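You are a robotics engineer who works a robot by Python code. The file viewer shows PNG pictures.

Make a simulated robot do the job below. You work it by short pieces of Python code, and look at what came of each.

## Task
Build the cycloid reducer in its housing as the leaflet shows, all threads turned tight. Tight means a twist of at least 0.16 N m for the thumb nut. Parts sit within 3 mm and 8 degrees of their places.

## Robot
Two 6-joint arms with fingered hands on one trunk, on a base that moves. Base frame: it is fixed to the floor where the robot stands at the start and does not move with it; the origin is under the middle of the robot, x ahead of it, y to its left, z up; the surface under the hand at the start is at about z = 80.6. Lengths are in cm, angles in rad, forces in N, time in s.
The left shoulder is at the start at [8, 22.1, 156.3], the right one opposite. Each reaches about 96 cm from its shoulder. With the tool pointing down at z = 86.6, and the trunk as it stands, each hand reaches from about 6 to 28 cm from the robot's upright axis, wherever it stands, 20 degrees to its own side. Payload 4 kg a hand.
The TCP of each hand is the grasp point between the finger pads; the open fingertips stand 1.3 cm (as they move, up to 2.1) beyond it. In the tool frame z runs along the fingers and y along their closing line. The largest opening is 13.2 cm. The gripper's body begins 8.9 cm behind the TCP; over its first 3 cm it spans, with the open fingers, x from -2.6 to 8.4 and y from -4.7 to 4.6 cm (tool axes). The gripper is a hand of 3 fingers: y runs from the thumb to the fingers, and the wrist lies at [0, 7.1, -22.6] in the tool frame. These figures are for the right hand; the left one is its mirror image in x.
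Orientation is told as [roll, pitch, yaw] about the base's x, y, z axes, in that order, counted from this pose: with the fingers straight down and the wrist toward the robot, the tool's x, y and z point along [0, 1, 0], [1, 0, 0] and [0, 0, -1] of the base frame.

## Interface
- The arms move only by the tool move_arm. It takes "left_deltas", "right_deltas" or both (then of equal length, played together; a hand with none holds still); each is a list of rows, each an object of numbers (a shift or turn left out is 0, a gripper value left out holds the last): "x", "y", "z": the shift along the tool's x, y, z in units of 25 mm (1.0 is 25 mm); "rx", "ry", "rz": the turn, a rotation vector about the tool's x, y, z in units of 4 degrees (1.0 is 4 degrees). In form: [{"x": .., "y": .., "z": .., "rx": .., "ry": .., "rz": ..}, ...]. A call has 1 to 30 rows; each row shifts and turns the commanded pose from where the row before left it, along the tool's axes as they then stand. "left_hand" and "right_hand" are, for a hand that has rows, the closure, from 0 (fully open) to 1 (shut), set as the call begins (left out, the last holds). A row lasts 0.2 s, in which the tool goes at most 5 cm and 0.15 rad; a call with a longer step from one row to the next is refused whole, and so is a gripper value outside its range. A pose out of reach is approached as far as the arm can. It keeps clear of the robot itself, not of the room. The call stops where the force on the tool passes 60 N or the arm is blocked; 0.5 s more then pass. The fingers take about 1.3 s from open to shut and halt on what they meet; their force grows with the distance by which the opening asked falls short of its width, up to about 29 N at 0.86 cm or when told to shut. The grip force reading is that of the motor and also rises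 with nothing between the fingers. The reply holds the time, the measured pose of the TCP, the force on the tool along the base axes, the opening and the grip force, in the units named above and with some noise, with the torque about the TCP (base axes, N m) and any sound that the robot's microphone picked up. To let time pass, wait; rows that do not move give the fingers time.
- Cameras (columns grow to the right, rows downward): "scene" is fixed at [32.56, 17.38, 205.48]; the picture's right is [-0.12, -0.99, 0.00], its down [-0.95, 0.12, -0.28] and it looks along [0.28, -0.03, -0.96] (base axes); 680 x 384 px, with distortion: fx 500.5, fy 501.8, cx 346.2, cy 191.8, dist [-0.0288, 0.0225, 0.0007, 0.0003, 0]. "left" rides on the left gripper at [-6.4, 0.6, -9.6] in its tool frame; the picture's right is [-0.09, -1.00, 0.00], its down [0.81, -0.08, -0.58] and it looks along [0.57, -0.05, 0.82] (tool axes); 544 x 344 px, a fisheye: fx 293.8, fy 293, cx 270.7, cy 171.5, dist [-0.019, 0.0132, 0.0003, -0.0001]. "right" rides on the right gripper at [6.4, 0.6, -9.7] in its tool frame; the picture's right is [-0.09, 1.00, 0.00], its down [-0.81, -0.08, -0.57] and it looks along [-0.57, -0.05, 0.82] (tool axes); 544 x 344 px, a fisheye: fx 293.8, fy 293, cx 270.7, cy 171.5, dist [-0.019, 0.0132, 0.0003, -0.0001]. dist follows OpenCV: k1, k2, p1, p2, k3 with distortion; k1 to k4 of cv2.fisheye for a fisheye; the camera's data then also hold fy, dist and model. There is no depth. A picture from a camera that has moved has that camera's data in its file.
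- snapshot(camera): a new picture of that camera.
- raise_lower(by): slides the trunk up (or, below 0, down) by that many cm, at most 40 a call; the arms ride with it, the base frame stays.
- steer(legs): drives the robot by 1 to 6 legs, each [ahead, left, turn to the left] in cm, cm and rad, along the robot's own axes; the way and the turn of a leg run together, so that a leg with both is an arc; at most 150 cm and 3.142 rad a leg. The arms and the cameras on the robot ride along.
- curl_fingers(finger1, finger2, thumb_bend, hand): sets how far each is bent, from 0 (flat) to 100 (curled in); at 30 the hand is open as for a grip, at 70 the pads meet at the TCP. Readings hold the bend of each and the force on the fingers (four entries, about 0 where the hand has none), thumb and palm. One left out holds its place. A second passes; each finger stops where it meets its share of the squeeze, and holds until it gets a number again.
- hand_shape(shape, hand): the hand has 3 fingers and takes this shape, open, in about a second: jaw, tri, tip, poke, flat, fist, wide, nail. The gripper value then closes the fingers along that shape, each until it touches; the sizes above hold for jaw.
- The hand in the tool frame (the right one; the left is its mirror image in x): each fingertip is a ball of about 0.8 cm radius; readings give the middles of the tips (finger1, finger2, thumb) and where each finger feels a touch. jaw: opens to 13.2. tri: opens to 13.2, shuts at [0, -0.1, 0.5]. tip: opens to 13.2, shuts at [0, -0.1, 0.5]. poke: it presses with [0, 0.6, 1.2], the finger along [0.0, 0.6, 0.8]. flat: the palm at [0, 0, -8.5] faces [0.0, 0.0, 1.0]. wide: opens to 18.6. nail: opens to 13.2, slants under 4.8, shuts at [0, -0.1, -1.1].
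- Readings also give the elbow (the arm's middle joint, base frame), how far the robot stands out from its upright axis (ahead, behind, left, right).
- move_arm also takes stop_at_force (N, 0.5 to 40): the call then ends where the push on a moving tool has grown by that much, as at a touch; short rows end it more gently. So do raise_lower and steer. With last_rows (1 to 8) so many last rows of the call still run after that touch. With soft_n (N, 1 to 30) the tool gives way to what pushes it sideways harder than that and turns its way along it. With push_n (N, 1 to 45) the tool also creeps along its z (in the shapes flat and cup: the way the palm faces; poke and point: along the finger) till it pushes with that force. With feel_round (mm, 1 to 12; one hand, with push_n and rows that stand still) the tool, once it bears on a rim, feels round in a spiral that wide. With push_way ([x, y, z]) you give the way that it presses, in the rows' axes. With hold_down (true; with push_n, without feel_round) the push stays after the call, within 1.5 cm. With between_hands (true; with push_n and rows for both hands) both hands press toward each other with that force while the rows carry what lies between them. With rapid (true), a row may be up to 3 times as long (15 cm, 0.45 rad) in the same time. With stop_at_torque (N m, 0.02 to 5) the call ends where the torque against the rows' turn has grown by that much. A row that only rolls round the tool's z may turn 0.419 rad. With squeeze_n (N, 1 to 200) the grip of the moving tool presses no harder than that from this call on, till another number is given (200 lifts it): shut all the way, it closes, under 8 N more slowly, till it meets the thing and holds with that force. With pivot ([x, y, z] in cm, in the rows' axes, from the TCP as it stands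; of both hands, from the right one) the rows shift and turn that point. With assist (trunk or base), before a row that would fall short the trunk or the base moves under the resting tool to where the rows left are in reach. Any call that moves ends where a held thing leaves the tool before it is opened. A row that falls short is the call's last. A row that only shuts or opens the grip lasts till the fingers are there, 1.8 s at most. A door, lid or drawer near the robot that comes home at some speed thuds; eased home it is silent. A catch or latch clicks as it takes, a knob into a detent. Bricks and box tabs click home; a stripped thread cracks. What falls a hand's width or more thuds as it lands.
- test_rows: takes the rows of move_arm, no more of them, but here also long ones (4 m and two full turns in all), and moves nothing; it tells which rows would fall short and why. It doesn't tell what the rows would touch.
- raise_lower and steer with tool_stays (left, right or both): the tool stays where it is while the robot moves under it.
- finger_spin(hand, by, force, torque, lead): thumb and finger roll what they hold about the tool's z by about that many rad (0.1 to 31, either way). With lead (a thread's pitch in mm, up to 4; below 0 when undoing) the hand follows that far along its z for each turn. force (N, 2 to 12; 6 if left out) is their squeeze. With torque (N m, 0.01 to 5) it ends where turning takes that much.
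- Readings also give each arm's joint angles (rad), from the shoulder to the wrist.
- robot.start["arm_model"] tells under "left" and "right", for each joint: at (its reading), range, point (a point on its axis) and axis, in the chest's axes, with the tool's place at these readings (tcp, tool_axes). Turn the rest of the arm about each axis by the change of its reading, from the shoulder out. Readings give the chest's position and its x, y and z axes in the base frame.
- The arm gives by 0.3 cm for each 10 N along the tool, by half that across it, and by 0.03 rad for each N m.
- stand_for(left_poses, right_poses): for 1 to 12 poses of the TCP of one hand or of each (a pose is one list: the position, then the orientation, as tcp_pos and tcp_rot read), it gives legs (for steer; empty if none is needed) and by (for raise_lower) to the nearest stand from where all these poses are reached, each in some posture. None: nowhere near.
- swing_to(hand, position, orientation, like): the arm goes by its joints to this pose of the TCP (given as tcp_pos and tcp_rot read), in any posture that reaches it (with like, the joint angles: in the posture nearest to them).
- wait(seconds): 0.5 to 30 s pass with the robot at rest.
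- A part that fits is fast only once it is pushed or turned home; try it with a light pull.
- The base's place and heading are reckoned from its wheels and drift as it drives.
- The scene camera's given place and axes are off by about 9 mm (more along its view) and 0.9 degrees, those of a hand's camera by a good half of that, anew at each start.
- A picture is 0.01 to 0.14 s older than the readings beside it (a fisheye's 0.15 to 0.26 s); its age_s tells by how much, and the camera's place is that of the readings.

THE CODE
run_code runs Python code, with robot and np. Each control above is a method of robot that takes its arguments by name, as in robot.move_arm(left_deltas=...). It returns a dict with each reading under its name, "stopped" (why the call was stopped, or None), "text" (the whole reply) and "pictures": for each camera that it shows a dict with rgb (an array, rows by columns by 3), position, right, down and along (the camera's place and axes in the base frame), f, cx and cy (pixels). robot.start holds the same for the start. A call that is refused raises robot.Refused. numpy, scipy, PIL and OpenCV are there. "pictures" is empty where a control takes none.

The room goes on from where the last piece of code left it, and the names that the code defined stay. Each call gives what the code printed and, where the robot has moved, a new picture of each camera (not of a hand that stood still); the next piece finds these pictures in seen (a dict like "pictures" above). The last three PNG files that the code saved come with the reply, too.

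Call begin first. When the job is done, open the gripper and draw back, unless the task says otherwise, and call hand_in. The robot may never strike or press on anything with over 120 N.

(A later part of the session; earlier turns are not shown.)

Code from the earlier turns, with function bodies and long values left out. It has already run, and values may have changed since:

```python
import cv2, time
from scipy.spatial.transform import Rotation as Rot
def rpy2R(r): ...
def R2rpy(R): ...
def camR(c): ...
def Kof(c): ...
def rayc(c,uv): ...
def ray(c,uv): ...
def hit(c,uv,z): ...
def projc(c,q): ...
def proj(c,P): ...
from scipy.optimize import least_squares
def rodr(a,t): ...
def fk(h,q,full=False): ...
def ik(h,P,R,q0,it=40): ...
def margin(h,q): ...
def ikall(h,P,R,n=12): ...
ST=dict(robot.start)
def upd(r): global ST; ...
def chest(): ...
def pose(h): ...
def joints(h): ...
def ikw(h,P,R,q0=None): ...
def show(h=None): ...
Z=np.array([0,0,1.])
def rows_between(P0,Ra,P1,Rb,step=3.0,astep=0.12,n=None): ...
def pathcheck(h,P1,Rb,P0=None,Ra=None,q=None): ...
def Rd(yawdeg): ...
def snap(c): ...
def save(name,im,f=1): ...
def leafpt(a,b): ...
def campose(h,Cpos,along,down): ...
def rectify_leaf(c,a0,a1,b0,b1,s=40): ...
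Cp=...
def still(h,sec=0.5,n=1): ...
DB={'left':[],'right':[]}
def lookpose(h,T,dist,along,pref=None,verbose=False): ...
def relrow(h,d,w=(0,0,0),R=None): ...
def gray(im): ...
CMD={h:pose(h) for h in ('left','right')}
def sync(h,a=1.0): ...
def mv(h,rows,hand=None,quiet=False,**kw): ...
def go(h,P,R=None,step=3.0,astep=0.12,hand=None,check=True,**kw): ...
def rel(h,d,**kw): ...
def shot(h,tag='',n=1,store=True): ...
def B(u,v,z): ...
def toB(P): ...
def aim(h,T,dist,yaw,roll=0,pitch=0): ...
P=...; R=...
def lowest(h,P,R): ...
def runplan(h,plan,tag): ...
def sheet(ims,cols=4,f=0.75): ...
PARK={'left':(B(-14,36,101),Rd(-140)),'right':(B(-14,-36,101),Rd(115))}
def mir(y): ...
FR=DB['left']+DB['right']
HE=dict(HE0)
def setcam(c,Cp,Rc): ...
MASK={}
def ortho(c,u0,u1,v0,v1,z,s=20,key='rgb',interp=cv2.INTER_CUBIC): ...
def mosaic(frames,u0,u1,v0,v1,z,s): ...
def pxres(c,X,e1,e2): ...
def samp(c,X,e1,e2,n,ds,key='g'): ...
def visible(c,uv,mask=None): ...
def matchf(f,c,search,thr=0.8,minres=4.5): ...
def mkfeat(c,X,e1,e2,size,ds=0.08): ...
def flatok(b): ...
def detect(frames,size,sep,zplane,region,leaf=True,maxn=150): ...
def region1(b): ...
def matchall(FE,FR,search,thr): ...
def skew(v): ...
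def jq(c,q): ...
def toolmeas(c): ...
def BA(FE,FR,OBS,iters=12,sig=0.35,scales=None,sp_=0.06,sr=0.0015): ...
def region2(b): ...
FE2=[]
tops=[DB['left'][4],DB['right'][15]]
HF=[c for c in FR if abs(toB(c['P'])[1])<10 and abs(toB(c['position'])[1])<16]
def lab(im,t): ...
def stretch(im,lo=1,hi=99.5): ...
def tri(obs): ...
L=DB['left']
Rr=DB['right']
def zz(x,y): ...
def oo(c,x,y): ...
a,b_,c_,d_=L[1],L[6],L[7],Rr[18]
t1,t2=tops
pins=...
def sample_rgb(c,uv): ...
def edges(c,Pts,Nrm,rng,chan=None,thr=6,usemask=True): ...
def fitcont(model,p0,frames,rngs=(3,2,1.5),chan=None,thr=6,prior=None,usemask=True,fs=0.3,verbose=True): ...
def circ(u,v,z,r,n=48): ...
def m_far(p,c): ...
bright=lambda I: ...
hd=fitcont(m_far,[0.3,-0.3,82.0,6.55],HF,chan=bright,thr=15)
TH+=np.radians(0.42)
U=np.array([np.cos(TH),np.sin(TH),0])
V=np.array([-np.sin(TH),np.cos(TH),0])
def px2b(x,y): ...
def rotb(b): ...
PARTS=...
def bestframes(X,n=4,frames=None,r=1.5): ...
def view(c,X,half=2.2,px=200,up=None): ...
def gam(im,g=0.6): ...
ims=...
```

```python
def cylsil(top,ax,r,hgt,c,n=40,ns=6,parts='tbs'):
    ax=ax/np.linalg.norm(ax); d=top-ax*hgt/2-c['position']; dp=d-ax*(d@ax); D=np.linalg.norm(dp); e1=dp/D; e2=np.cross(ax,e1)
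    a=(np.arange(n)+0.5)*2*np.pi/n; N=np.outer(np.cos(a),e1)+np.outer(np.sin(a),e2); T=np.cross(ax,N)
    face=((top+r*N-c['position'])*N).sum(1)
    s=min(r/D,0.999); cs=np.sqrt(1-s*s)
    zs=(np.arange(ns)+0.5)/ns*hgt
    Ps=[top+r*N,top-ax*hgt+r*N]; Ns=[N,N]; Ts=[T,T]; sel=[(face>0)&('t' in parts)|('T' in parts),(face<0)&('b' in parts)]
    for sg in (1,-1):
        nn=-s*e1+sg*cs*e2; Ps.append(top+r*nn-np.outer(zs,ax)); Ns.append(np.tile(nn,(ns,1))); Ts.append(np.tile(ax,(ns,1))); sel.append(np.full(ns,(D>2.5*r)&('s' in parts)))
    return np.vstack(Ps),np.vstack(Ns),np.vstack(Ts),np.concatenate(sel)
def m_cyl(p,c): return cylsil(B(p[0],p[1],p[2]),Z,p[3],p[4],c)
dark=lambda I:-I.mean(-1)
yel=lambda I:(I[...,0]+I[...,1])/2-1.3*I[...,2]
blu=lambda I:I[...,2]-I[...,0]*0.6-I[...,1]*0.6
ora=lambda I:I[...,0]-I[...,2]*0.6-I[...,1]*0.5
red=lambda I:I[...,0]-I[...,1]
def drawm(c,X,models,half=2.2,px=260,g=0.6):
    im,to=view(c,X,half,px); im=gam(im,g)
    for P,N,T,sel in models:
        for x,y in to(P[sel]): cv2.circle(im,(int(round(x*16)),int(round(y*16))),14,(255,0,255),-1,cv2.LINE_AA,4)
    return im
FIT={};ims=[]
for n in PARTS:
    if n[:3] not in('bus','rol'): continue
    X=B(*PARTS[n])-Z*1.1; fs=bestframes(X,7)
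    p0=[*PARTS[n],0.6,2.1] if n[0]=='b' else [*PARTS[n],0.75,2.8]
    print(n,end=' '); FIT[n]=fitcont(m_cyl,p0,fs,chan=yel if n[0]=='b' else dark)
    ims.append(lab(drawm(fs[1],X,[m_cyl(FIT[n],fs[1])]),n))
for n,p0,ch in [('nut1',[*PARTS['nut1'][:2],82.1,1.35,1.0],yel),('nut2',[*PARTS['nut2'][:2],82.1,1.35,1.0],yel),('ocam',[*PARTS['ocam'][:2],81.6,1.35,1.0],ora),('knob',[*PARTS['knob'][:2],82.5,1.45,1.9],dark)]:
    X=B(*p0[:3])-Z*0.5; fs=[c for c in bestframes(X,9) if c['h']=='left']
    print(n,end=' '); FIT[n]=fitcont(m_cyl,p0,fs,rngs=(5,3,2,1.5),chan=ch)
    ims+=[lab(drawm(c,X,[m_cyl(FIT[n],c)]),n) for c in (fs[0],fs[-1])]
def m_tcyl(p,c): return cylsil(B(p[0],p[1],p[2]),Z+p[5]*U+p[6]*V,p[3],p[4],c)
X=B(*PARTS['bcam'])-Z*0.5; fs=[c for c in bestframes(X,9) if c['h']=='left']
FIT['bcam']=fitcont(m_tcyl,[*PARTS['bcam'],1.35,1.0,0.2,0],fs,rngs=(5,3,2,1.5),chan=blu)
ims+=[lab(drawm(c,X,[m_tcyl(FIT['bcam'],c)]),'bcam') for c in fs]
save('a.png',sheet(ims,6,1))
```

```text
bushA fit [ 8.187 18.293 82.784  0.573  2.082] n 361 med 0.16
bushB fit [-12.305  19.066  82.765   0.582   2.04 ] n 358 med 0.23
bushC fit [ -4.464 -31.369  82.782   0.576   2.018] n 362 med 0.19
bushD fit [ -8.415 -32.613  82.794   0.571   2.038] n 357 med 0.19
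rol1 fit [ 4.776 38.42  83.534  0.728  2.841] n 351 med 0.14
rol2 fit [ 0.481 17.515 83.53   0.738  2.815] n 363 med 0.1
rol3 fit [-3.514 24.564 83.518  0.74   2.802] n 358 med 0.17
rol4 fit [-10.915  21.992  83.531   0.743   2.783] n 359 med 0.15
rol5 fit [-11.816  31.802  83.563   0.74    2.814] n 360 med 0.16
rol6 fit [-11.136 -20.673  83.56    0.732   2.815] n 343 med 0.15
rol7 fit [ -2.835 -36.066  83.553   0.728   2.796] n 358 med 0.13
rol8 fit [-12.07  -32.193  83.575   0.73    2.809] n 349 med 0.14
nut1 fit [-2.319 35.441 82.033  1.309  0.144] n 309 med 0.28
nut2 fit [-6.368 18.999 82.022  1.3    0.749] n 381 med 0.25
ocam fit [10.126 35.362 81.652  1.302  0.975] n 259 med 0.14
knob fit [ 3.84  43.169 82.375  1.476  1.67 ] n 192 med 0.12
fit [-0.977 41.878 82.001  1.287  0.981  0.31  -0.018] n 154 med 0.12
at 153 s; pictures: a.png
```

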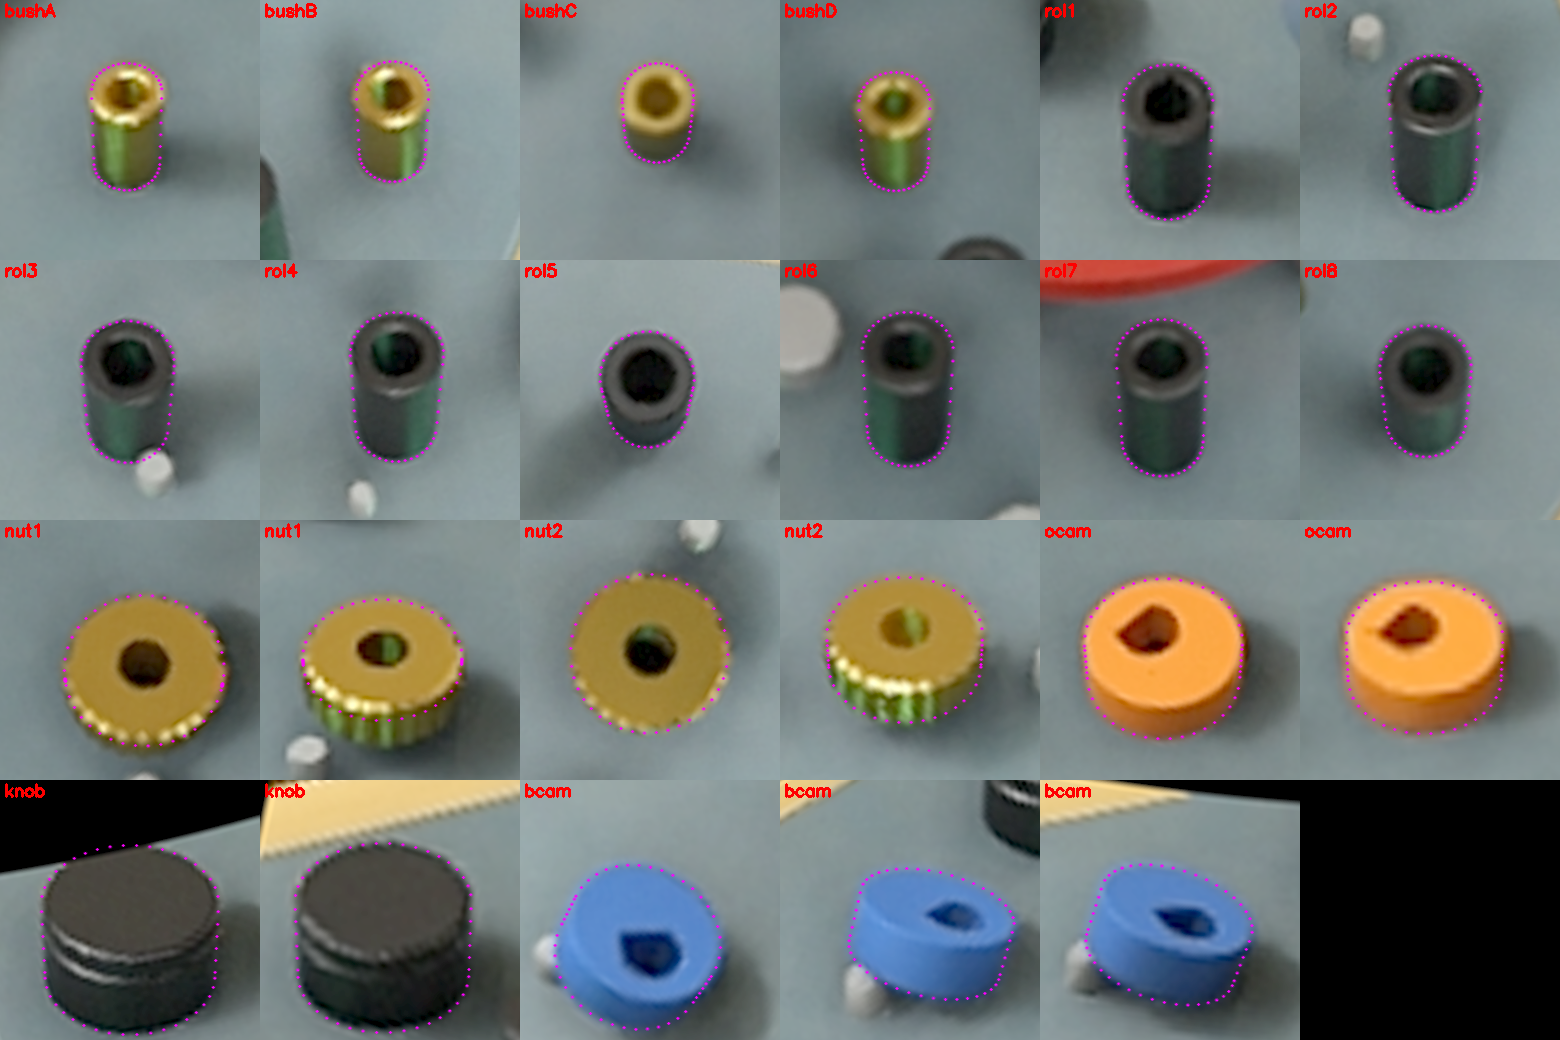

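```python
go('right',B(-6,-22,101),Rd(167.5),step=4)
go('left',B(-6,4,97),Rd(-192),step=4)
Cp=B(-6,-17,104); P,R=campose('right',Cp,B(-6,4,100)-Cp,Z)
print(toB(P),R2rpy(R),pathcheck('right',P,R))
show()
```

```text
Traceback (most recent call last):
  File "code29", line 2, in <module>
    go('right',B(-6,-22,101),Rd(167.5),step=4)
    ~~^^^^^^^^^^^^^^^^^^^^^^^^^^^^^^^^^^^^^^^^
  File "code18", line 28, in go
    if not ok: raise Exception(f'path not reachable at {mm} q={q}')
               ^^^^^^^^^^^^^^^^^^^^^^^^^^^^^^^^^^^^^^^^^^^^^^^^^^^^
Exception: path not reachable at 1.0 q=[ 0.04  -0.119  0.     1.948  0.023 -1.133 -3.002]
at 153 s; pictures: none, as the robot has not moved
```

```python
go('right',*PARK['right'],step=4)
go('left',B(-4,6,96),Rd(-185),step=4)
T=B(-4,6,99)
def lookpose(h,T,dist,along,pref=None,verbose=False,maxtilt=-0.55):
    along=np.array(along,float); along/=np.linalg.norm(along); best=None
    P0,Ra=pose(h)
    e1=np.cross(along,Z if abs(along[2])<0.95 else U); e1/=np.linalg.norm(e1); e2=np.cross(along,e1)
    for a in np.arange(0,360,15):
        dn=np.cos(np.radians(a))*e1+np.sin(np.radians(a))*e2
        P,R=campose(h,np.array(T)-along*dist,along,dn)
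        ang=np.linalg.norm(Rot.from_matrix(Ra.T@R).as_rotvec())
        if ang>2.2 or R[2,2]>maxtilt or lowest(h,P,R)<87: continue
        ok,mm,q=pathcheck(h,P,R)
        if not ok: continue
        s=min(margin(h,q),0.3)*4+min(mm,0.2)*3-0.2*ang
        if best is None or s>best[0]: best=(s,a,P,R,q)
    if verbose and best: print(best[1],toB(best[2]),R2rpy(best[3]),best[4])
    return None if best is None else (best[2],best[3])
CAMT={h:HE[h] for h in HE}
p=lookpose('right',T,27,V*0.97-Z*0.25,verbose=True,maxtilt=-0.2)
```

```text
315 [ -4.343  -7.918 102.248] [-0.673 -0.697  2.79 ] [ 0.042  0.204  0.     1.478  0.482 -1.515 -2.588]
at 157 s; pictures: scene, right, left
```

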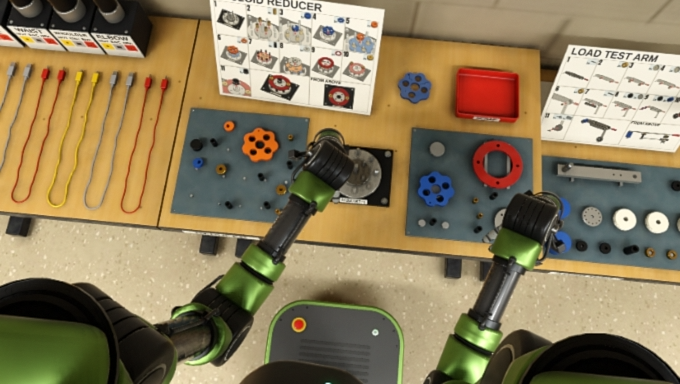

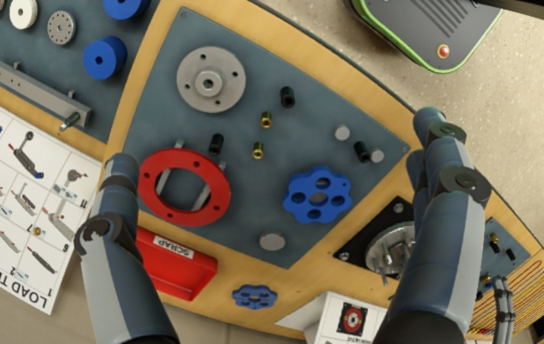

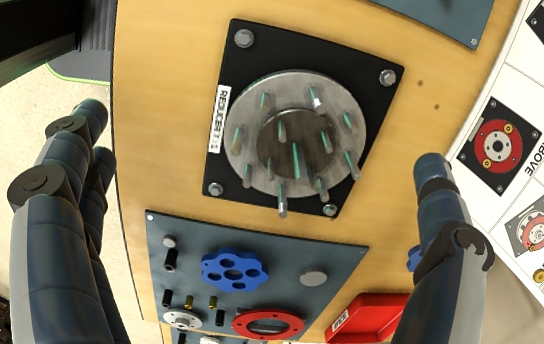

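```python
go('right',*p,step=3); show('right')
def prep(c):
    c['given']=(c['position'].copy(),camR(c)); c['g']=gray(c['rgb']).astype(np.float32)
    Pm,Rm=toolmeas(c); setcam(c,Pm+Rm@HE[c['h']][0],Rm@HE[c['h']][1]); return c
def shape(h,s): 
    r=upd(robot.hand_shape(shape=s,hand=h)); return r
def grip(h,v,n=1,**kw):
    return mv(h,[{}]*n,hand=v,**kw)
def tool_ortho(c,P,R,s=26,x=0):
    Yy,Zz=np.meshgrid(np.arange(-6,6,1/s),np.arange(-10,3,1/s))
    uv=proj(c,P+x*R[:,0]+Yy.reshape(-1,1)*R[:,1]+Zz.reshape(-1,1)*R[:,2]).astype(np.float32).reshape(*Yy.shape,2)
    im=gam(cv2.remap(c['rgb'],uv[...,0],uv[...,1],cv2.INTER_CUBIC))
    for k in range(-6,7): cv2.line(im,((k+6)*s,10*s-3),((k+6)*s,10*s+3),(255,0,0),1)
    for k in range(-10,3): cv2.line(im,(6*s-3,(k+10)*s),(6*s+3,(k+10)*s),(255,0,0),1)
    return im
ims=[];own=[];SH={}
for s in ['jaw','tri','tip','nail']:
    shape('left',s)
    for v in (0.6,0.78,0.88):
        grip('left',v); cl=prep(shot('left',store=False)); cr=prep(shot('right',store=False)); SH[s,v]=cl
        print(s,v,ST['left_gripper_width'],ST['left_fingertips'],ST['left_bend'],ST['left_grip_force'])
        ims.append(lab(tool_ortho(cr,cl['P'],cl['R']),f'{s} {v}')); own.append(lab(gam(cl['rgb']),f'{s} {v}'))
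    grip('left',0)
save('a.png',sheet(ims,6,1)); save('b.png',sheet(own,3,1))
```

```text
right t 160.4 pos [66.91, 2.19, 102.16] rot [-0.672, -0.702, 2.786] F [-0.3, 0.8, -0.3] T [0.01, 0.0, 0.02] w 13.2 gf 0.0 q [0.047, 0.195, 0.0, 1.487, 0.483, -1.518, -2.588] stop None
jaw 0.6 5.33 [[-1.21, 3.39, 0.55], [1.22, 3.32, 0.53], [0.04, -3.64, 0.48]] [54.0, 54.0, 54.0] 0.1
jaw 0.78 2.9 [[-1.24, 2.28, 0.48], [1.21, 2.29, 0.45], [-0.06, -2.29, 0.29]] [61.0, 61.0, 61.0] 0.1
jaw 0.88 1.46 [[-1.21, 1.59, 0.53], [1.21, 1.55, 0.49], [-0.03, -1.64, 0.43]] [65.0, 65.0, 66.0] 0.1
tri 0.6 5.26 [[-1.15, 3.41, 0.5], [1.21, 3.39, 0.51], [-0.01, -3.54, 0.43]] [54.0, 54.0, 54.0] 0.0
tri 0.78 2.87 [[-1.22, 2.19, 0.52], [1.22, 2.23, 0.52], [-0.06, -2.29, 0.42]] [61.0, 61.0, 61.0] 0.1
tri 0.88 1.59 [[-1.14, 1.59, 0.51], [1.24, 1.65, 0.61], [0.03, -1.72, 0.39]] [65.0, 65.0, 65.0] 0.2
tip 0.6 5.32 [[-1.19, 3.34, 0.53], [1.18, 3.44, 0.45], [-0.07, -3.58, 0.43]] [54.0, 54.0, 54.0] 0.0
tip 0.78 2.79 [[-1.24, 2.17, 0.5], [1.16, 2.17, 0.42], [-0.02, -2.37, 0.48]] [61.0, 61.0, 62.0] 0.1
tip 0.88 1.54 [[-1.14, 1.51, 0.45], [1.19, 1.51, 0.5], [-0.02, -1.7, 0.43]] [66.0, 66.0, 66.0] 0.0
nail 0.6 5.32 [[-1.22, 3.37, -0.65], [1.21, 3.36, -0.69], [0.02, -3.45, -0.9]] [56.0, 56.0, 48.0] 0.0
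nail 0.78 2.88 [[-1.25, 2.19, -1.08], [1.2, 2.22, -1.08], [-0.03, -2.36, -1.17]] [66.0, 66.0, 48.0] 0.2
nail 0.88 1.63 [[-1.2, 1.61, -1.1], [1.18, 1.62, -1.08], [-0.04, -1.69, -1.31]] [71.0, 71.0, 51.0] 0.0
at 200 s; pictures: scene, right, a.png, b.png
```

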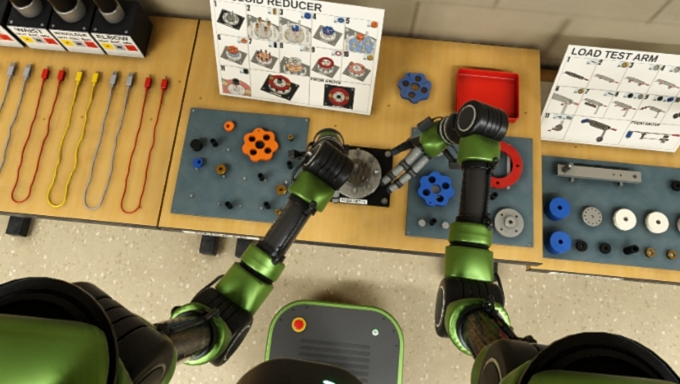

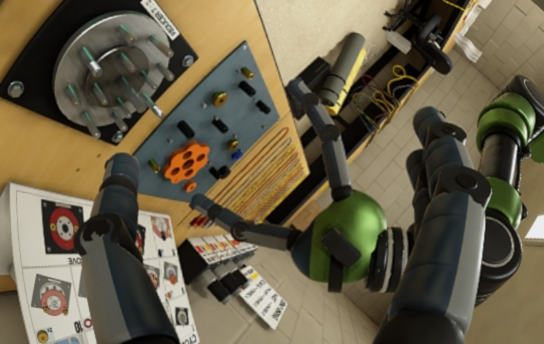

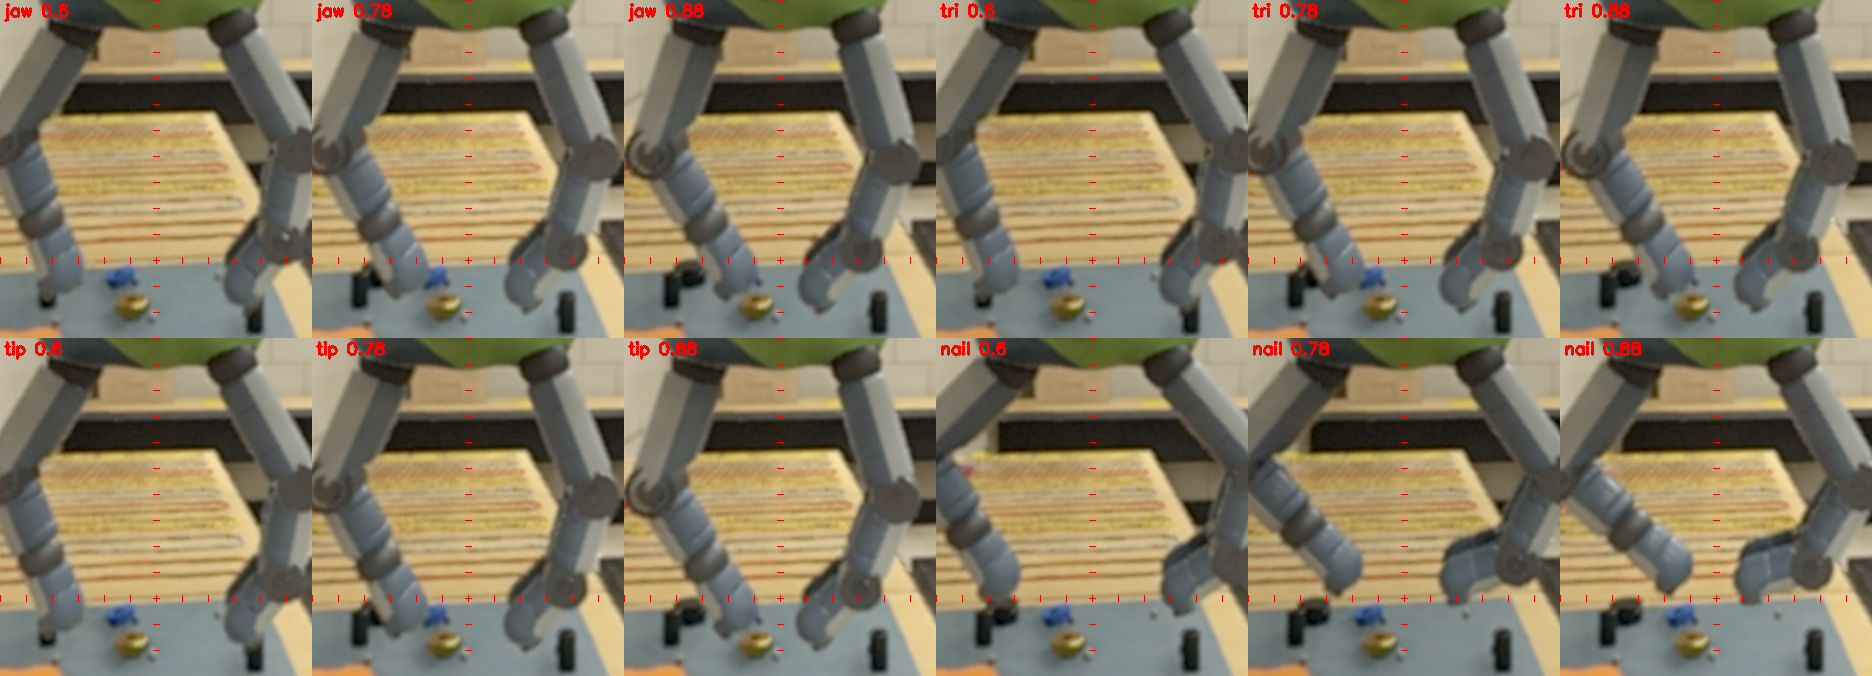

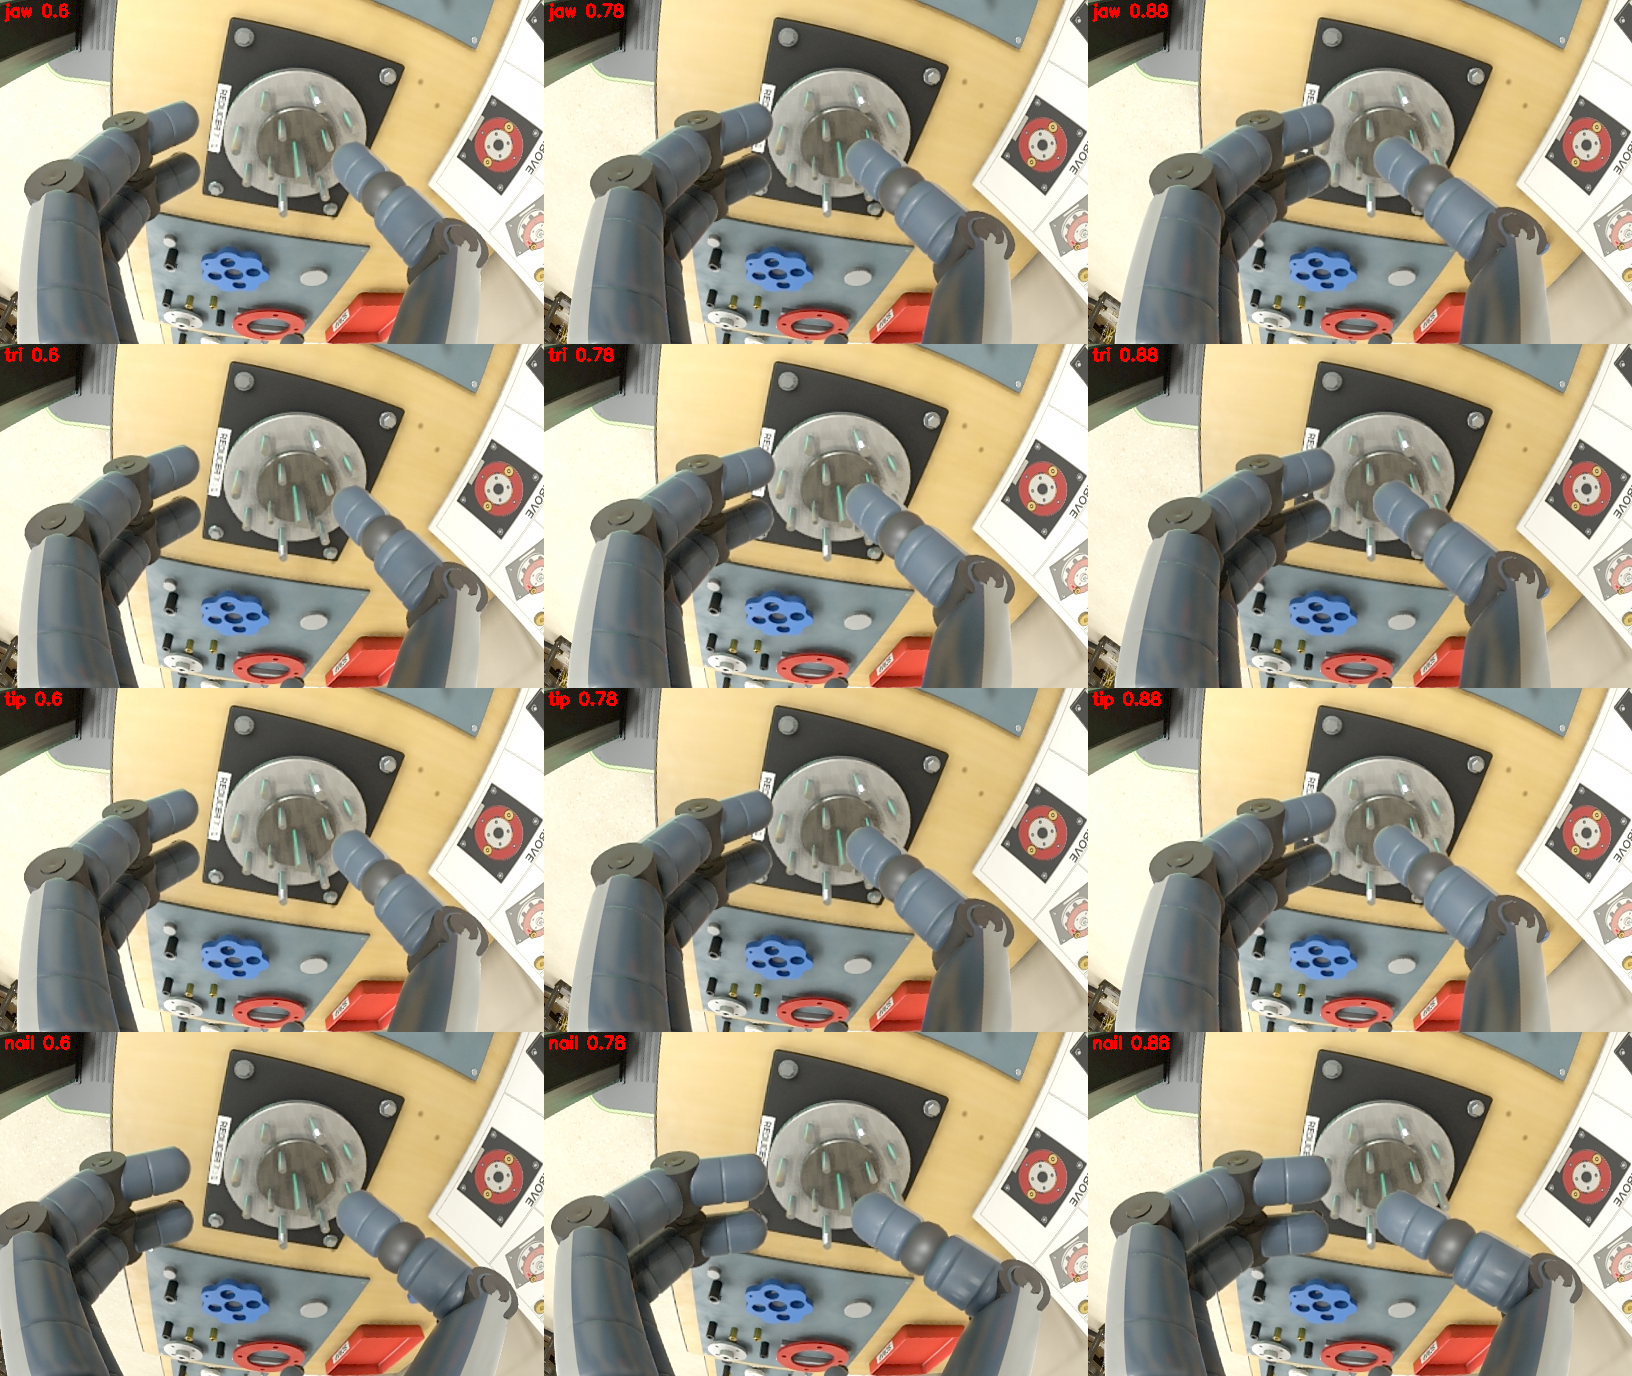

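```python
go('right',*PARK['right'],step=4); shape('left','jaw')
MAP=[]
for f in FE2:
    if 'Xn' in f and f['err']<0.3 and f['nin']>=4 and f['nin']>=0.75*f['nobs'] and f['sd'].max()<0.08:
        b=toB(f['Xn'])
        if np.hypot(b[0],b[1])<6.3: continue
        g=mkfeat(f['ref'],f['Xn'],f['e1'],f['e2'],1.6 if f['n']<=10 else 1.8)
        if g is None: continue
        # keep the point that the solved observations refer to
        g['X']=f['Xn']; T,_=samp(f['ref'],f['Xn']+(hit(f['ref'],f['refuv'],f['Xn'][2])-f['Xn'])*(f['kind']=='flat'),f['e1'],f['e2'],g['n'],g['ds'])
        if f['kind']=='flat': g['T']=cv2.GaussianBlur(T,(0,0),0.6)
        g['kind']=f['kind']; MAP.append(g)
print(len(MAP))
def capsules(h,tf,tt,f2=None):
    out=[]
    for x,t in ((1.2,tf),(-1.2,tf if f2 is None else f2)):
        if h=='left': x=-x
        pts=np.array([(x,t,0.5),(x,t+1.45-0.12*max(t-2,0),-0.75-0.15*max(t-2,0)),(x,4.3+0.5*(t-1.6),-4.2),(x,2.9,-9)])
        out+=[(pts[0],pts[1],0.82),(pts[1],pts[2],0.88),(pts[2],pts[3],0.95),(pts[0]+[0,0,0.6],pts[0]+[0,0.1,0.6],0.4)]
    t=tt; pts=np.array([(0,-t,0.43),(0,-t-1.1+0.12*max(t-2,0),-1.4),(0,-5.0-0.38*(t-1.6),-4.0),(0,-3.15,-8.85)])
    out+=[(pts[0],pts[1],0.85),(pts[1],pts[2],0.95),(pts[2],pts[3],1.0),(pts[0]+[0,0,0.6],pts[0]+[0,-0.1,0.6],0.4)]
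    return out
def spheres(h,tf,tt,f2=None):
    S=[];r=[]
    for a,b,rr in capsules(h,tf,tt,f2):
        n=max(2,int(np.linalg.norm(b-a)/0.25)); S.append(a+np.linspace(0,1,n)[:,None]*(b-a)); r+=[rr]*n
    return np.vstack(S),np.array(r)
def pol(r,a): return np.array([r*np.cos(np.radians(a)),r*np.sin(np.radians(a))])
RP=5.21;RI=2.715
OBST={'shaft':(0,0,0.5,87.95),'carrier':(0,0,3.6,82.7),'house':(0,0,6.6,82.0)}
for a in range(0,360,45): OBST[f'p{a}']=(*pol(RP,a),0.4,84.7 if a%90 else (85.7 if a%180==0 else 86.2))
for a in range(45,360,90): OBST[f'i{a}']=(*pol(RI,a),0.28,85.65)
def clear(h,P,R,tf,tt,obst,f2=None,skip=()):
    S,r=spheres(h,tf,tt,f2); b=toB(P+S@R.T); best=(9,None)
    for k,(u,v,rr,zt) in obst.items():
        if k in skip: continue
        dh=np.hypot(b[:,0]-u,b[:,1]-v)-rr; dz=b[:,2]-zt
        d=(np.where((dh>0)&(dz>0),np.hypot(dh,dz),np.maximum(dh,dz))-r).min()
        if d<best[0]: best=(round(float(d),2),k)
    return best
def Rb(y): return Rd(y+np.degrees(TH))
def tcpfor(X,R,off): return np.array(X)-R@np.array(off,float)
for h,ys in (('left',range(-210,-70,15)),('right',range(75,215,15))):
  for a in range(45,360,90):
    o=[]
    for y in ys:
        R=Rb(y); P=tcpfor(B(*pol(RI,a),84.9),R,[0,0.34,-0.05])
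        q,ok=ikw(h,P,R,[0,0.2,0,1.3,-0.6,-1.3,-1.8])
        o.append(f"{y}:{clear(h,P,R,1.45,1.45,OBST,skip=(f'i{a}','carrier'))[0]}{'' if ok and margin(h,q)>0.08 else 'x'}")
    print(h,a,' '.join(o))
```

```text
151
left 45 -210:-0.42x -195:-0.17 -180:-0.6 -165:-1.16 -150:-0.88 -135:-0.7 -120:-0.88 -105:-1.16x -90:-0.6x -75:-0.17x
left 135 -210:-0.7x -195:-0.64 -180:-0.62 -165:-0.25 -150:0.08 -135:-0.21 -120:-0.53 -105:-0.17 -90:-0.6 -75:-1.16x
left 225 -210:0.08x -195:-0.25 -180:-0.62 -165:-0.64 -150:-0.7 -135:-1.33 -120:-0.7 -105:-0.64x -90:-0.62x -75:-0.4x
left 315 -210:-0.88x -195:-1.16 -180:-0.6 -165:-0.17 -150:-0.42 -135:-0.39 -120:0.08x -105:-0.4x -90:-0.62x -75:-0.64x
right 45 75:-0.64x 90:-0.62x 105:-0.4x 120:0.08x 135:-0.39 150:-0.42 165:-0.17 180:-0.6 195:-1.16 210:-0.88x
right 135 75:-0.4x 90:-0.62x 105:-0.64 120:-0.7 135:-1.33 150:-0.7 165:-0.64 180:-0.62 195:-0.25 210:0.08x
right 225 75:-1.16 90:-0.6 105:-0.17 120:-0.53 135:-0.21 150:0.08 165:-0.25 180:-0.62 195:-0.64 210:-0.7x
right 315 75:-0.17x 90:-0.6x 105:-1.16 120:-0.88 135:-0.7 150:-0.88 165:-1.16 180:-0.6 195:-0.17x 210:-0.42x
at 204 s; pictures: scene, right
```

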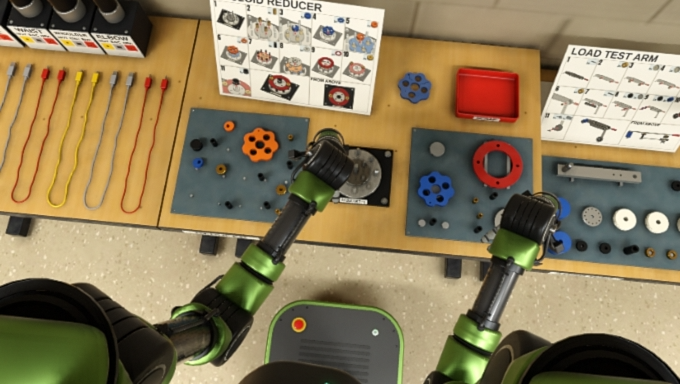

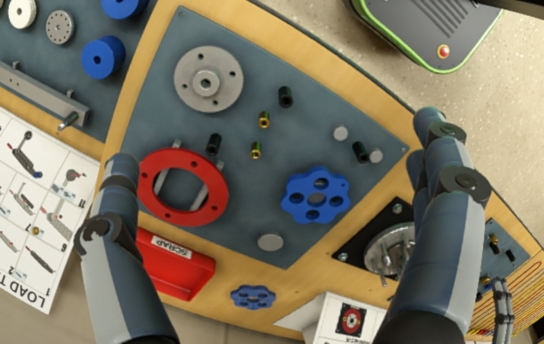

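```python
QL=[0,0.2,0,1.3,-0.6,-1.3,-1.8]
def reach(h,P,R,m=0.08,q0=QL):
    q,ok=ikw(h,P,R,q0); return ok and margin(h,q)>m
def lowesttop(h,xy,y,off,t,obst,skip,z0,cl=0.25):
    R=Rb(y)
    for z in np.arange(z0+4,z0-0.01,-0.1):
        if clear(h,tcpfor(B(*xy,z),R,off),R,t,t,obst,skip=skip)[0]<cl: return round(z+0.1,1)
    return z0
for h,ys in (('left',range(-200,-85,10)),('right',range(90,205,10))):
  for a in range(45,360,90):
    o=[]
    for y in ys:
        R=Rb(y); P=tcpfor(B(*pol(RI,a),86),R,[0,0.34,-0.05])
        if reach(h,P,R) and reach(h,P+4*Z,R): o.append(f"{y}:{lowesttop(h,pol(RI,a),y,[0,0.34,-0.05],1.5,OBST,(f'i{a}','carrier'),84.9)}")
    print(h,a,' '.join(o))
# pegs on the mats
im=mosaic([c for c in DB['left'] if toB(c['position'])[1]>14],-15,15,14,47,81.3,36)
save('a.png',im)
```

```text
left 45 -190:89.0 -180:89.0 -170:89.0 -160:89.0 -150:89.0 -140:88.7 -130:88.7 -120:89.0 -110:89.0
left 135 -190:88.4 -180:86.4 -170:86.4 -160:86.1 -150:85.8 -140:85.8 -130:86.0 -120:88.9 -110:89.0 -100:89.0 -90:89.0
left 225 -200:86.1 -190:86.4 -180:86.4 -170:88.4 -160:89.0 -150:89.0 -140:89.0 -130:89.0 -120:89.0 -110:89.0 -100:88.4
left 315 -200:89.0 -190:89.0 -180:89.0 -170:89.0 -160:89.0 -150:88.9 -140:86.5 -130:86.3
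right 45 120:85.8 130:86.3 140:86.5 150:88.9 160:89.0 170:89.0 180:89.0 190:89.0
right 135 90:86.5 100:88.4 110:89.0 120:89.0 130:89.0 140:89.0 150:89.0 160:89.0 170:88.4 180:86.4 190:86.4
right 225 90:89.0 100:89.0 110:89.0 120:88.9 130:86.0 140:85.8 150:85.8 160:86.1 170:86.4 180:86.4 190:88.4
right 315 100:89.0 110:89.0 120:89.0 130:88.7 140:88.7 150:89.0 160:89.0 170:89.0 180:89.0 190:89.0
at 204 s; pictures: a.png
```

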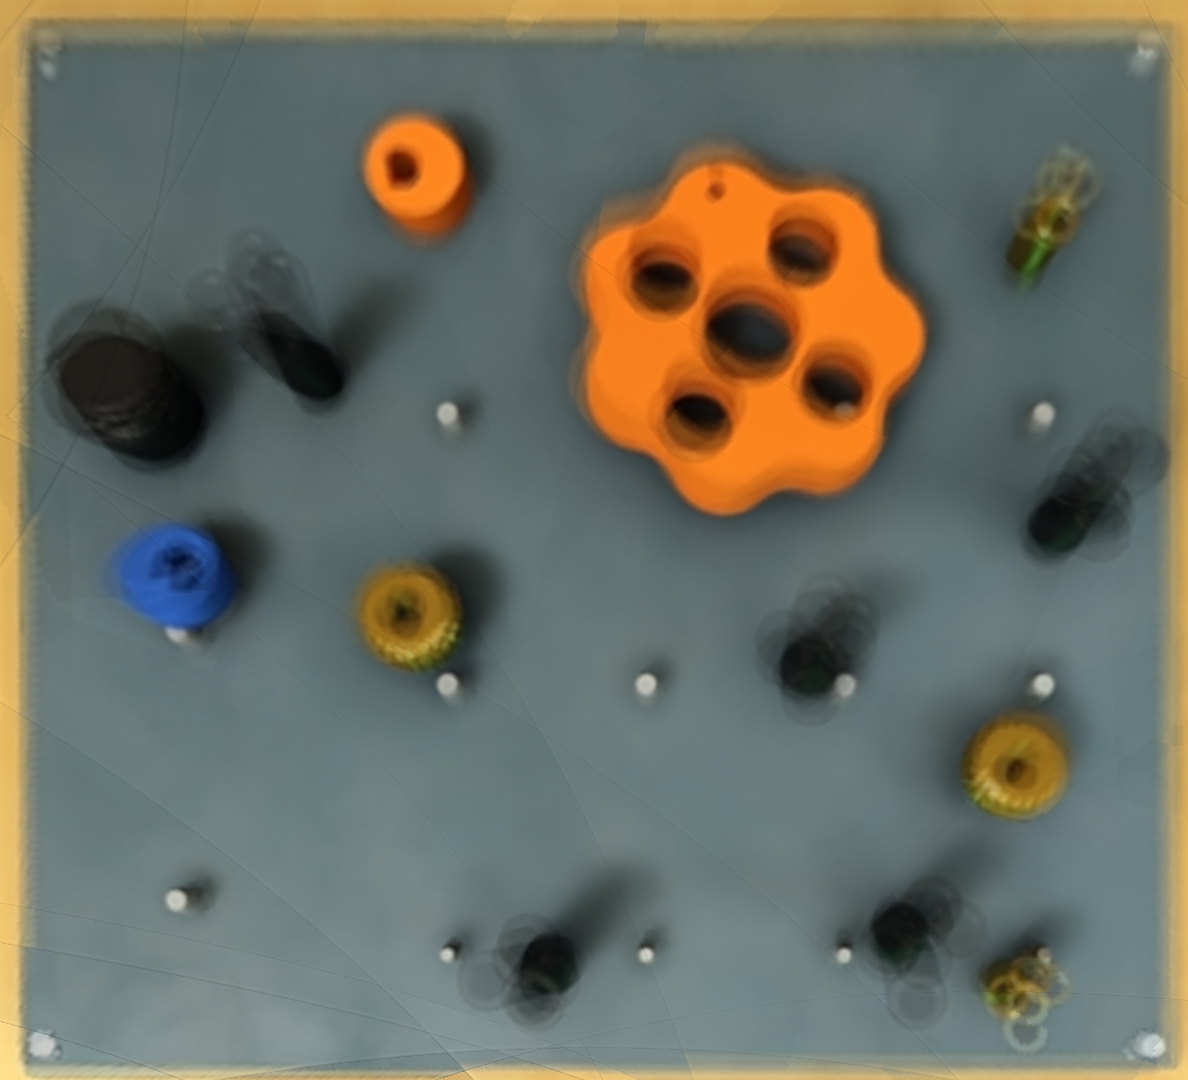

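```python
MAT={}
for u in (3.5,-4.0,-11.5):
    for v in (34.55,29.05,23.55,18.0): MAT[f'peg{u},{v}']=(u,v,0.28,81.35)
MAT['pegA']=(-2.5,42.1,0.3,81.35); MAT['pegB']=(-10,42.1,0.3,81.35)
for n,p in FIT.items(): MAT[n]=(p[0],p[1],p[3]+0.03,p[2]+0.05+(0.4 if n=='bcam' else 0))
MAT['odisc']=(5.75,25.9,4.9,82.4); MAT['bdisc']=(-1.7,-21.0,4.9,82.65); MAT['ring']=(6.6,-37.3,6.6,82.6); MAT['flange']=(-8.9,-40.3,3.8,82.2); MAT['hub']=(-8.9,-40.3,1.3,83.4)
MAT['ped1']=(-11.3,-18.1,0.9,81.55); MAT['ped2']=(-11.3,-24.1,0.9,81.55); MAT['mat']=(0,0,99,80.6)
def fingermask(c,mg=0.12):
    h=c['h']; t=c['tips']; m=np.full((344*2,544*2),255,np.uint8)
    S,r=spheres(h,t[0,1],-t[2,1],t[1,1]); q=(S-HE[h][0])@HE[h][1]; uv=projc(c,q); d=np.linalg.norm(q,axis=1)
    ang=np.arccos(q[:,2]/d); k=np.where(ang>1e-3,ang/np.sin(ang),1)
    for (x,y),rr in zip(uv,c['f']*np.arcsin(np.minimum((r+mg)/d,0.99))*k):
        cv2.circle(m,(int(x*2),int(y*2)),int(rr*2),0,-1)
    return m[::2,::2].copy()
def toolof(c):
    R=camR(c)@HE[c['h']][1].T; return c['position']-R@HE[c['h']][0],R
def localize(c,verbose=False,search=0.45,sp=0.09):
    P0=c['position'].copy(); Rc0=camR(c); obs=[]
    for f in MAP:
        m=matchf(f,c,search,0.85,minres=6)
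        if m is not None: obs.append((f['X'],m[0]))
    E=None
    if np.hypot(*toB(P0)[:2])<16:
        Pts,N,T,sel=m_far([0,0,hd[2],hd[3]],c); Ee,n,ok=edges(c,Pts,(N,T),3,bright,20); ok&=sel; E=(Pts[ok],Ee[ok],n[ok])
    X=np.array([o[0] for o in obs]).reshape(-1,3); uv=np.array([o[1] for o in obs]).reshape(-1,2)
    def f(p):
        Rc=Rc0@Rot.from_rotvec(p[3:]*0.01).as_matrix(); Pc=P0+p[:3]
        r=[(projc(c,(X-Pc)@Rc)-uv).ravel()/0.25]
        if E is not None and len(E[0]) and c.get('useedge',True): r.append(((projc(c,(E[0]-Pc)@Rc)-E[1])*E[2]).sum(1)/0.5)
        return np.concatenate(r)
    p=np.zeros(6)
    for cs in (8,4,2,1.5,1.5,1.5):
        r=f(p); J=np.array([(f(p+1e-4*np.eye(6)[k])-r)/1e-4 for k in range(6)]).T
        w=1/(1+(r/cs)**2); Wp=np.diag([1/sp**2]*3+[1/0.13**2]*3)
        Hh=J.T@(w[:,None]*J)+Wp; p=p-np.linalg.solve(Hh,J.T@(w*r)+Wp@p)
    setcam(c,P0+p[:3],Rc0@Rot.from_rotvec(p[3:]*0.01).as_matrix()); c['nloc']=len(obs); c['sd']=np.sqrt(np.diag(np.linalg.inv(Hh)))
    c['TP'],c['TR']=toolof(c)
    if verbose: print('  loc n',len(obs),'d',p[:3],'w(mrad)',(p[3:]*10).round(1),'sd',c['sd'][:3],'med px',(np.median(np.abs(r))*0.25).round(2) if len(r) else None)
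    return c
def look(h,verbose=False,**kw):
    c=prep(shot(h,store=False)); c['mask']=fingermask(c); localize(c,verbose,**kw); LAST[h]=c; return c
LAST={}
def closure(w): return float(np.clip(1-w/13.2,0,1))
def pickyaws(h,n,off,t,zc,ys):
    o=[]
    for y in ys:
        R=Rb(y); P=tcpfor(B(*MAT[n][:2],zc),R,[0,off,0.47])
        if reach(h,P,R) and reach(h,P+10*Z,R): o.append((y,clear(h,P,R,t,t,MAT,skip=(n,'mat'))))
    return o
print(pickyaws('left','bushA',0.34,1.9,82.3,range(-200,-85,10)))
print(pickyaws('left','bushB',0.34,1.9,82.3,range(-200,-85,10)))
R=Rb(-150); Pg=tcpfor(B(*FIT['bushA'][:2],82.3),R,[0,0.34,0.47])
go('left',Pg+10*Z,R,hand=closure(2.3)); go('left',Pg+3.5*Z,R)
c=look('left',True); show('left'); print(ST['left_fingertips'])
im=gam(c['rgb']); im[c['mask']==0]=(im[c['mask']==0]*0.6+np.array([80,0,0])).astype(np.uint8)
save('a.png',im,2)
```

```text
[(-170, (1.01, 'odisc')), (-160, (1.32, 'odisc')), (-150, (1.57, 'peg3.5,18.0')), (-140, (1.63, 'peg3.5,18.0'))]
[(-170, (1.04, 'rol4')), (-160, (0.65, 'rol4')), (-150, (0.22, 'rol4')), (-140, (-0.27, 'rol4')), (-130, (-0.77, 'rol4')), (-120, (-1.04, 'rol4')), (-110, (-1.04, 'rol4')), (-100, (-0.74, 'rol4')), (-90, (-0.23, 'rol4'))]
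  loc n 25 d [-0.    -0.117 -0.038] w(mrad) [ 1.8 -0.5  0.7] sd [0.015 0.012 0.018] med px 0.11
left t 207.9 pos [85.07, 25.15, 86.3] rot [0.003, -0.004, -2.829] F [-0.4, -1.0, 0.2] T [-0.01, -0.02, 0.01] w 2.19 gf 0.1 q [-0.182, 0.387, 0.0, 0.871, -0.618, -0.792, -2.1] stop None
[[-1.23, 1.89, 0.55], [1.18, 1.94, 0.5], [0.03, -1.98, 0.44]]
at 208 s; pictures: scene, left, a.png
```

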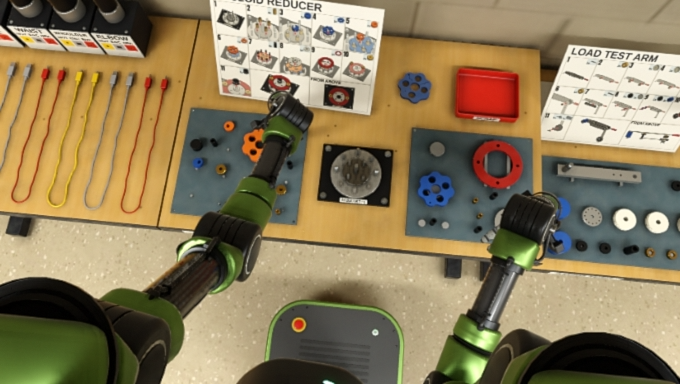

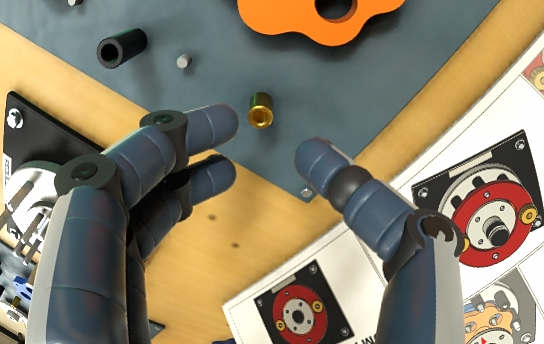

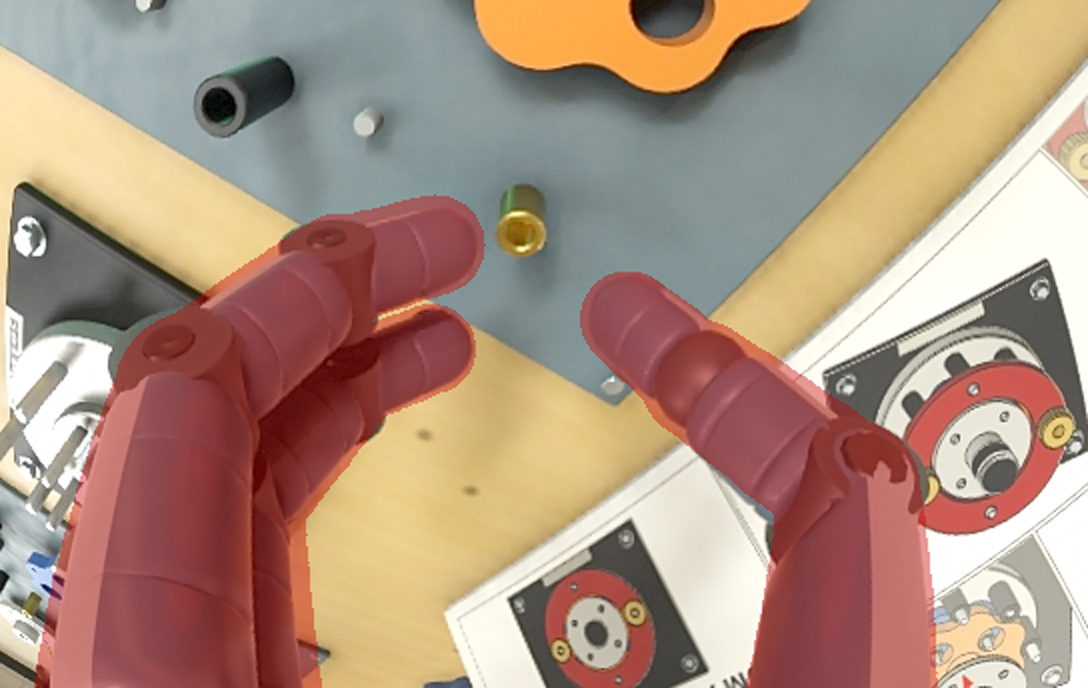

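```python
def nudge(h,d,w=(0,0,0),**kw):
    return mv(h,[relrow(h,d,w,CMD[h][1])],**kw)
def servo(h,Pt,Rt=None,off=(0,0,0),tol=0.035,ztol=0.12,n=7,verbose=True,gain=0.85):
    # bring the tool-frame point off to the world point Pt
    for i in range(n):
        c=look(h); e=np.array(Pt)-(c['TP']+c['TR']@np.array(off,float))
        w=np.zeros(3) if Rt is None else Rot.from_matrix(Rt@c['TR'].T).as_rotvec()
        if verbose: print('  servo',i,'err uvz',np.array([e@U,e@V,e[2]]),'w',w.round(3),'n',c['nloc'])
        if np.hypot(e[0],e[1])<tol and abs(e[2])<ztol and np.abs(w).max()<0.012: break
        if i==n-1: break
        if np.abs(w).max()<0.008: w=w*0
        if abs(e[2])<ztol*0.6: e[2]=0
        nudge(h,e*(gain if np.linalg.norm(e)<0.3 else 1),w*0.7)
    return c,e
def fitstand(c,n,chan):
    p=FIT[n]; m=lambda q,c:m_cyl([q[0],q[1],*p[2:5]],c)
    return fitcont(m,p[:2],[c],chan=chan,verbose=False)
print(fitstand(c,'bushA',yel),FIT['bushA'])
XA=B(*FIT['bushA'][:2],82.3)
servo('left',XA+1.8*Z,R,[0,0.34,0.47],tol=0.08,n=3)
rel('left',[0,0,-1.8],step=0.6)
c,e=servo('left',XA,R,[0,0.34,0.47])
print(fitstand(c,'bushA',yel)); show('left')
def crop(c,f=4,g=0.7,box=(90,250,170,370)): return cv2.resize(gam(c['rgb'][box[0]:box[1],box[2]:box[3]],g),None,fx=f,fy=f,interpolation=cv2.INTER_CUBIC)
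save('a.png',crop(c))
```

```text
[ 8.193 18.315] [ 8.187 18.293 82.784  0.573  2.082]
  servo 0 err uvz [-0.104  0.18  -1.678] w [ 0.003 -0.004  0.002] n 25
  servo 1 err uvz [-0.027  0.017  0.026] w [ 0.003 -0.003  0.001] n 22
  servo 0 err uvz [-0.028 -0.012  0.057] w [ 0.002 -0.003  0.001] n 16
[ 8.186 18.306]
left t 211.4 pos [85.03, 25.32, 82.68] rot [0.003, -0.004, -2.829] F [-0.6, -0.3, 0.0] T [-0.02, -0.01, -0.01] w 2.19 gf 0.0 q [-0.176, 0.473, 0.0, 0.616, -0.738, -0.656, -1.943] stop None
at 211 s; pictures: scene, left, a.png
```

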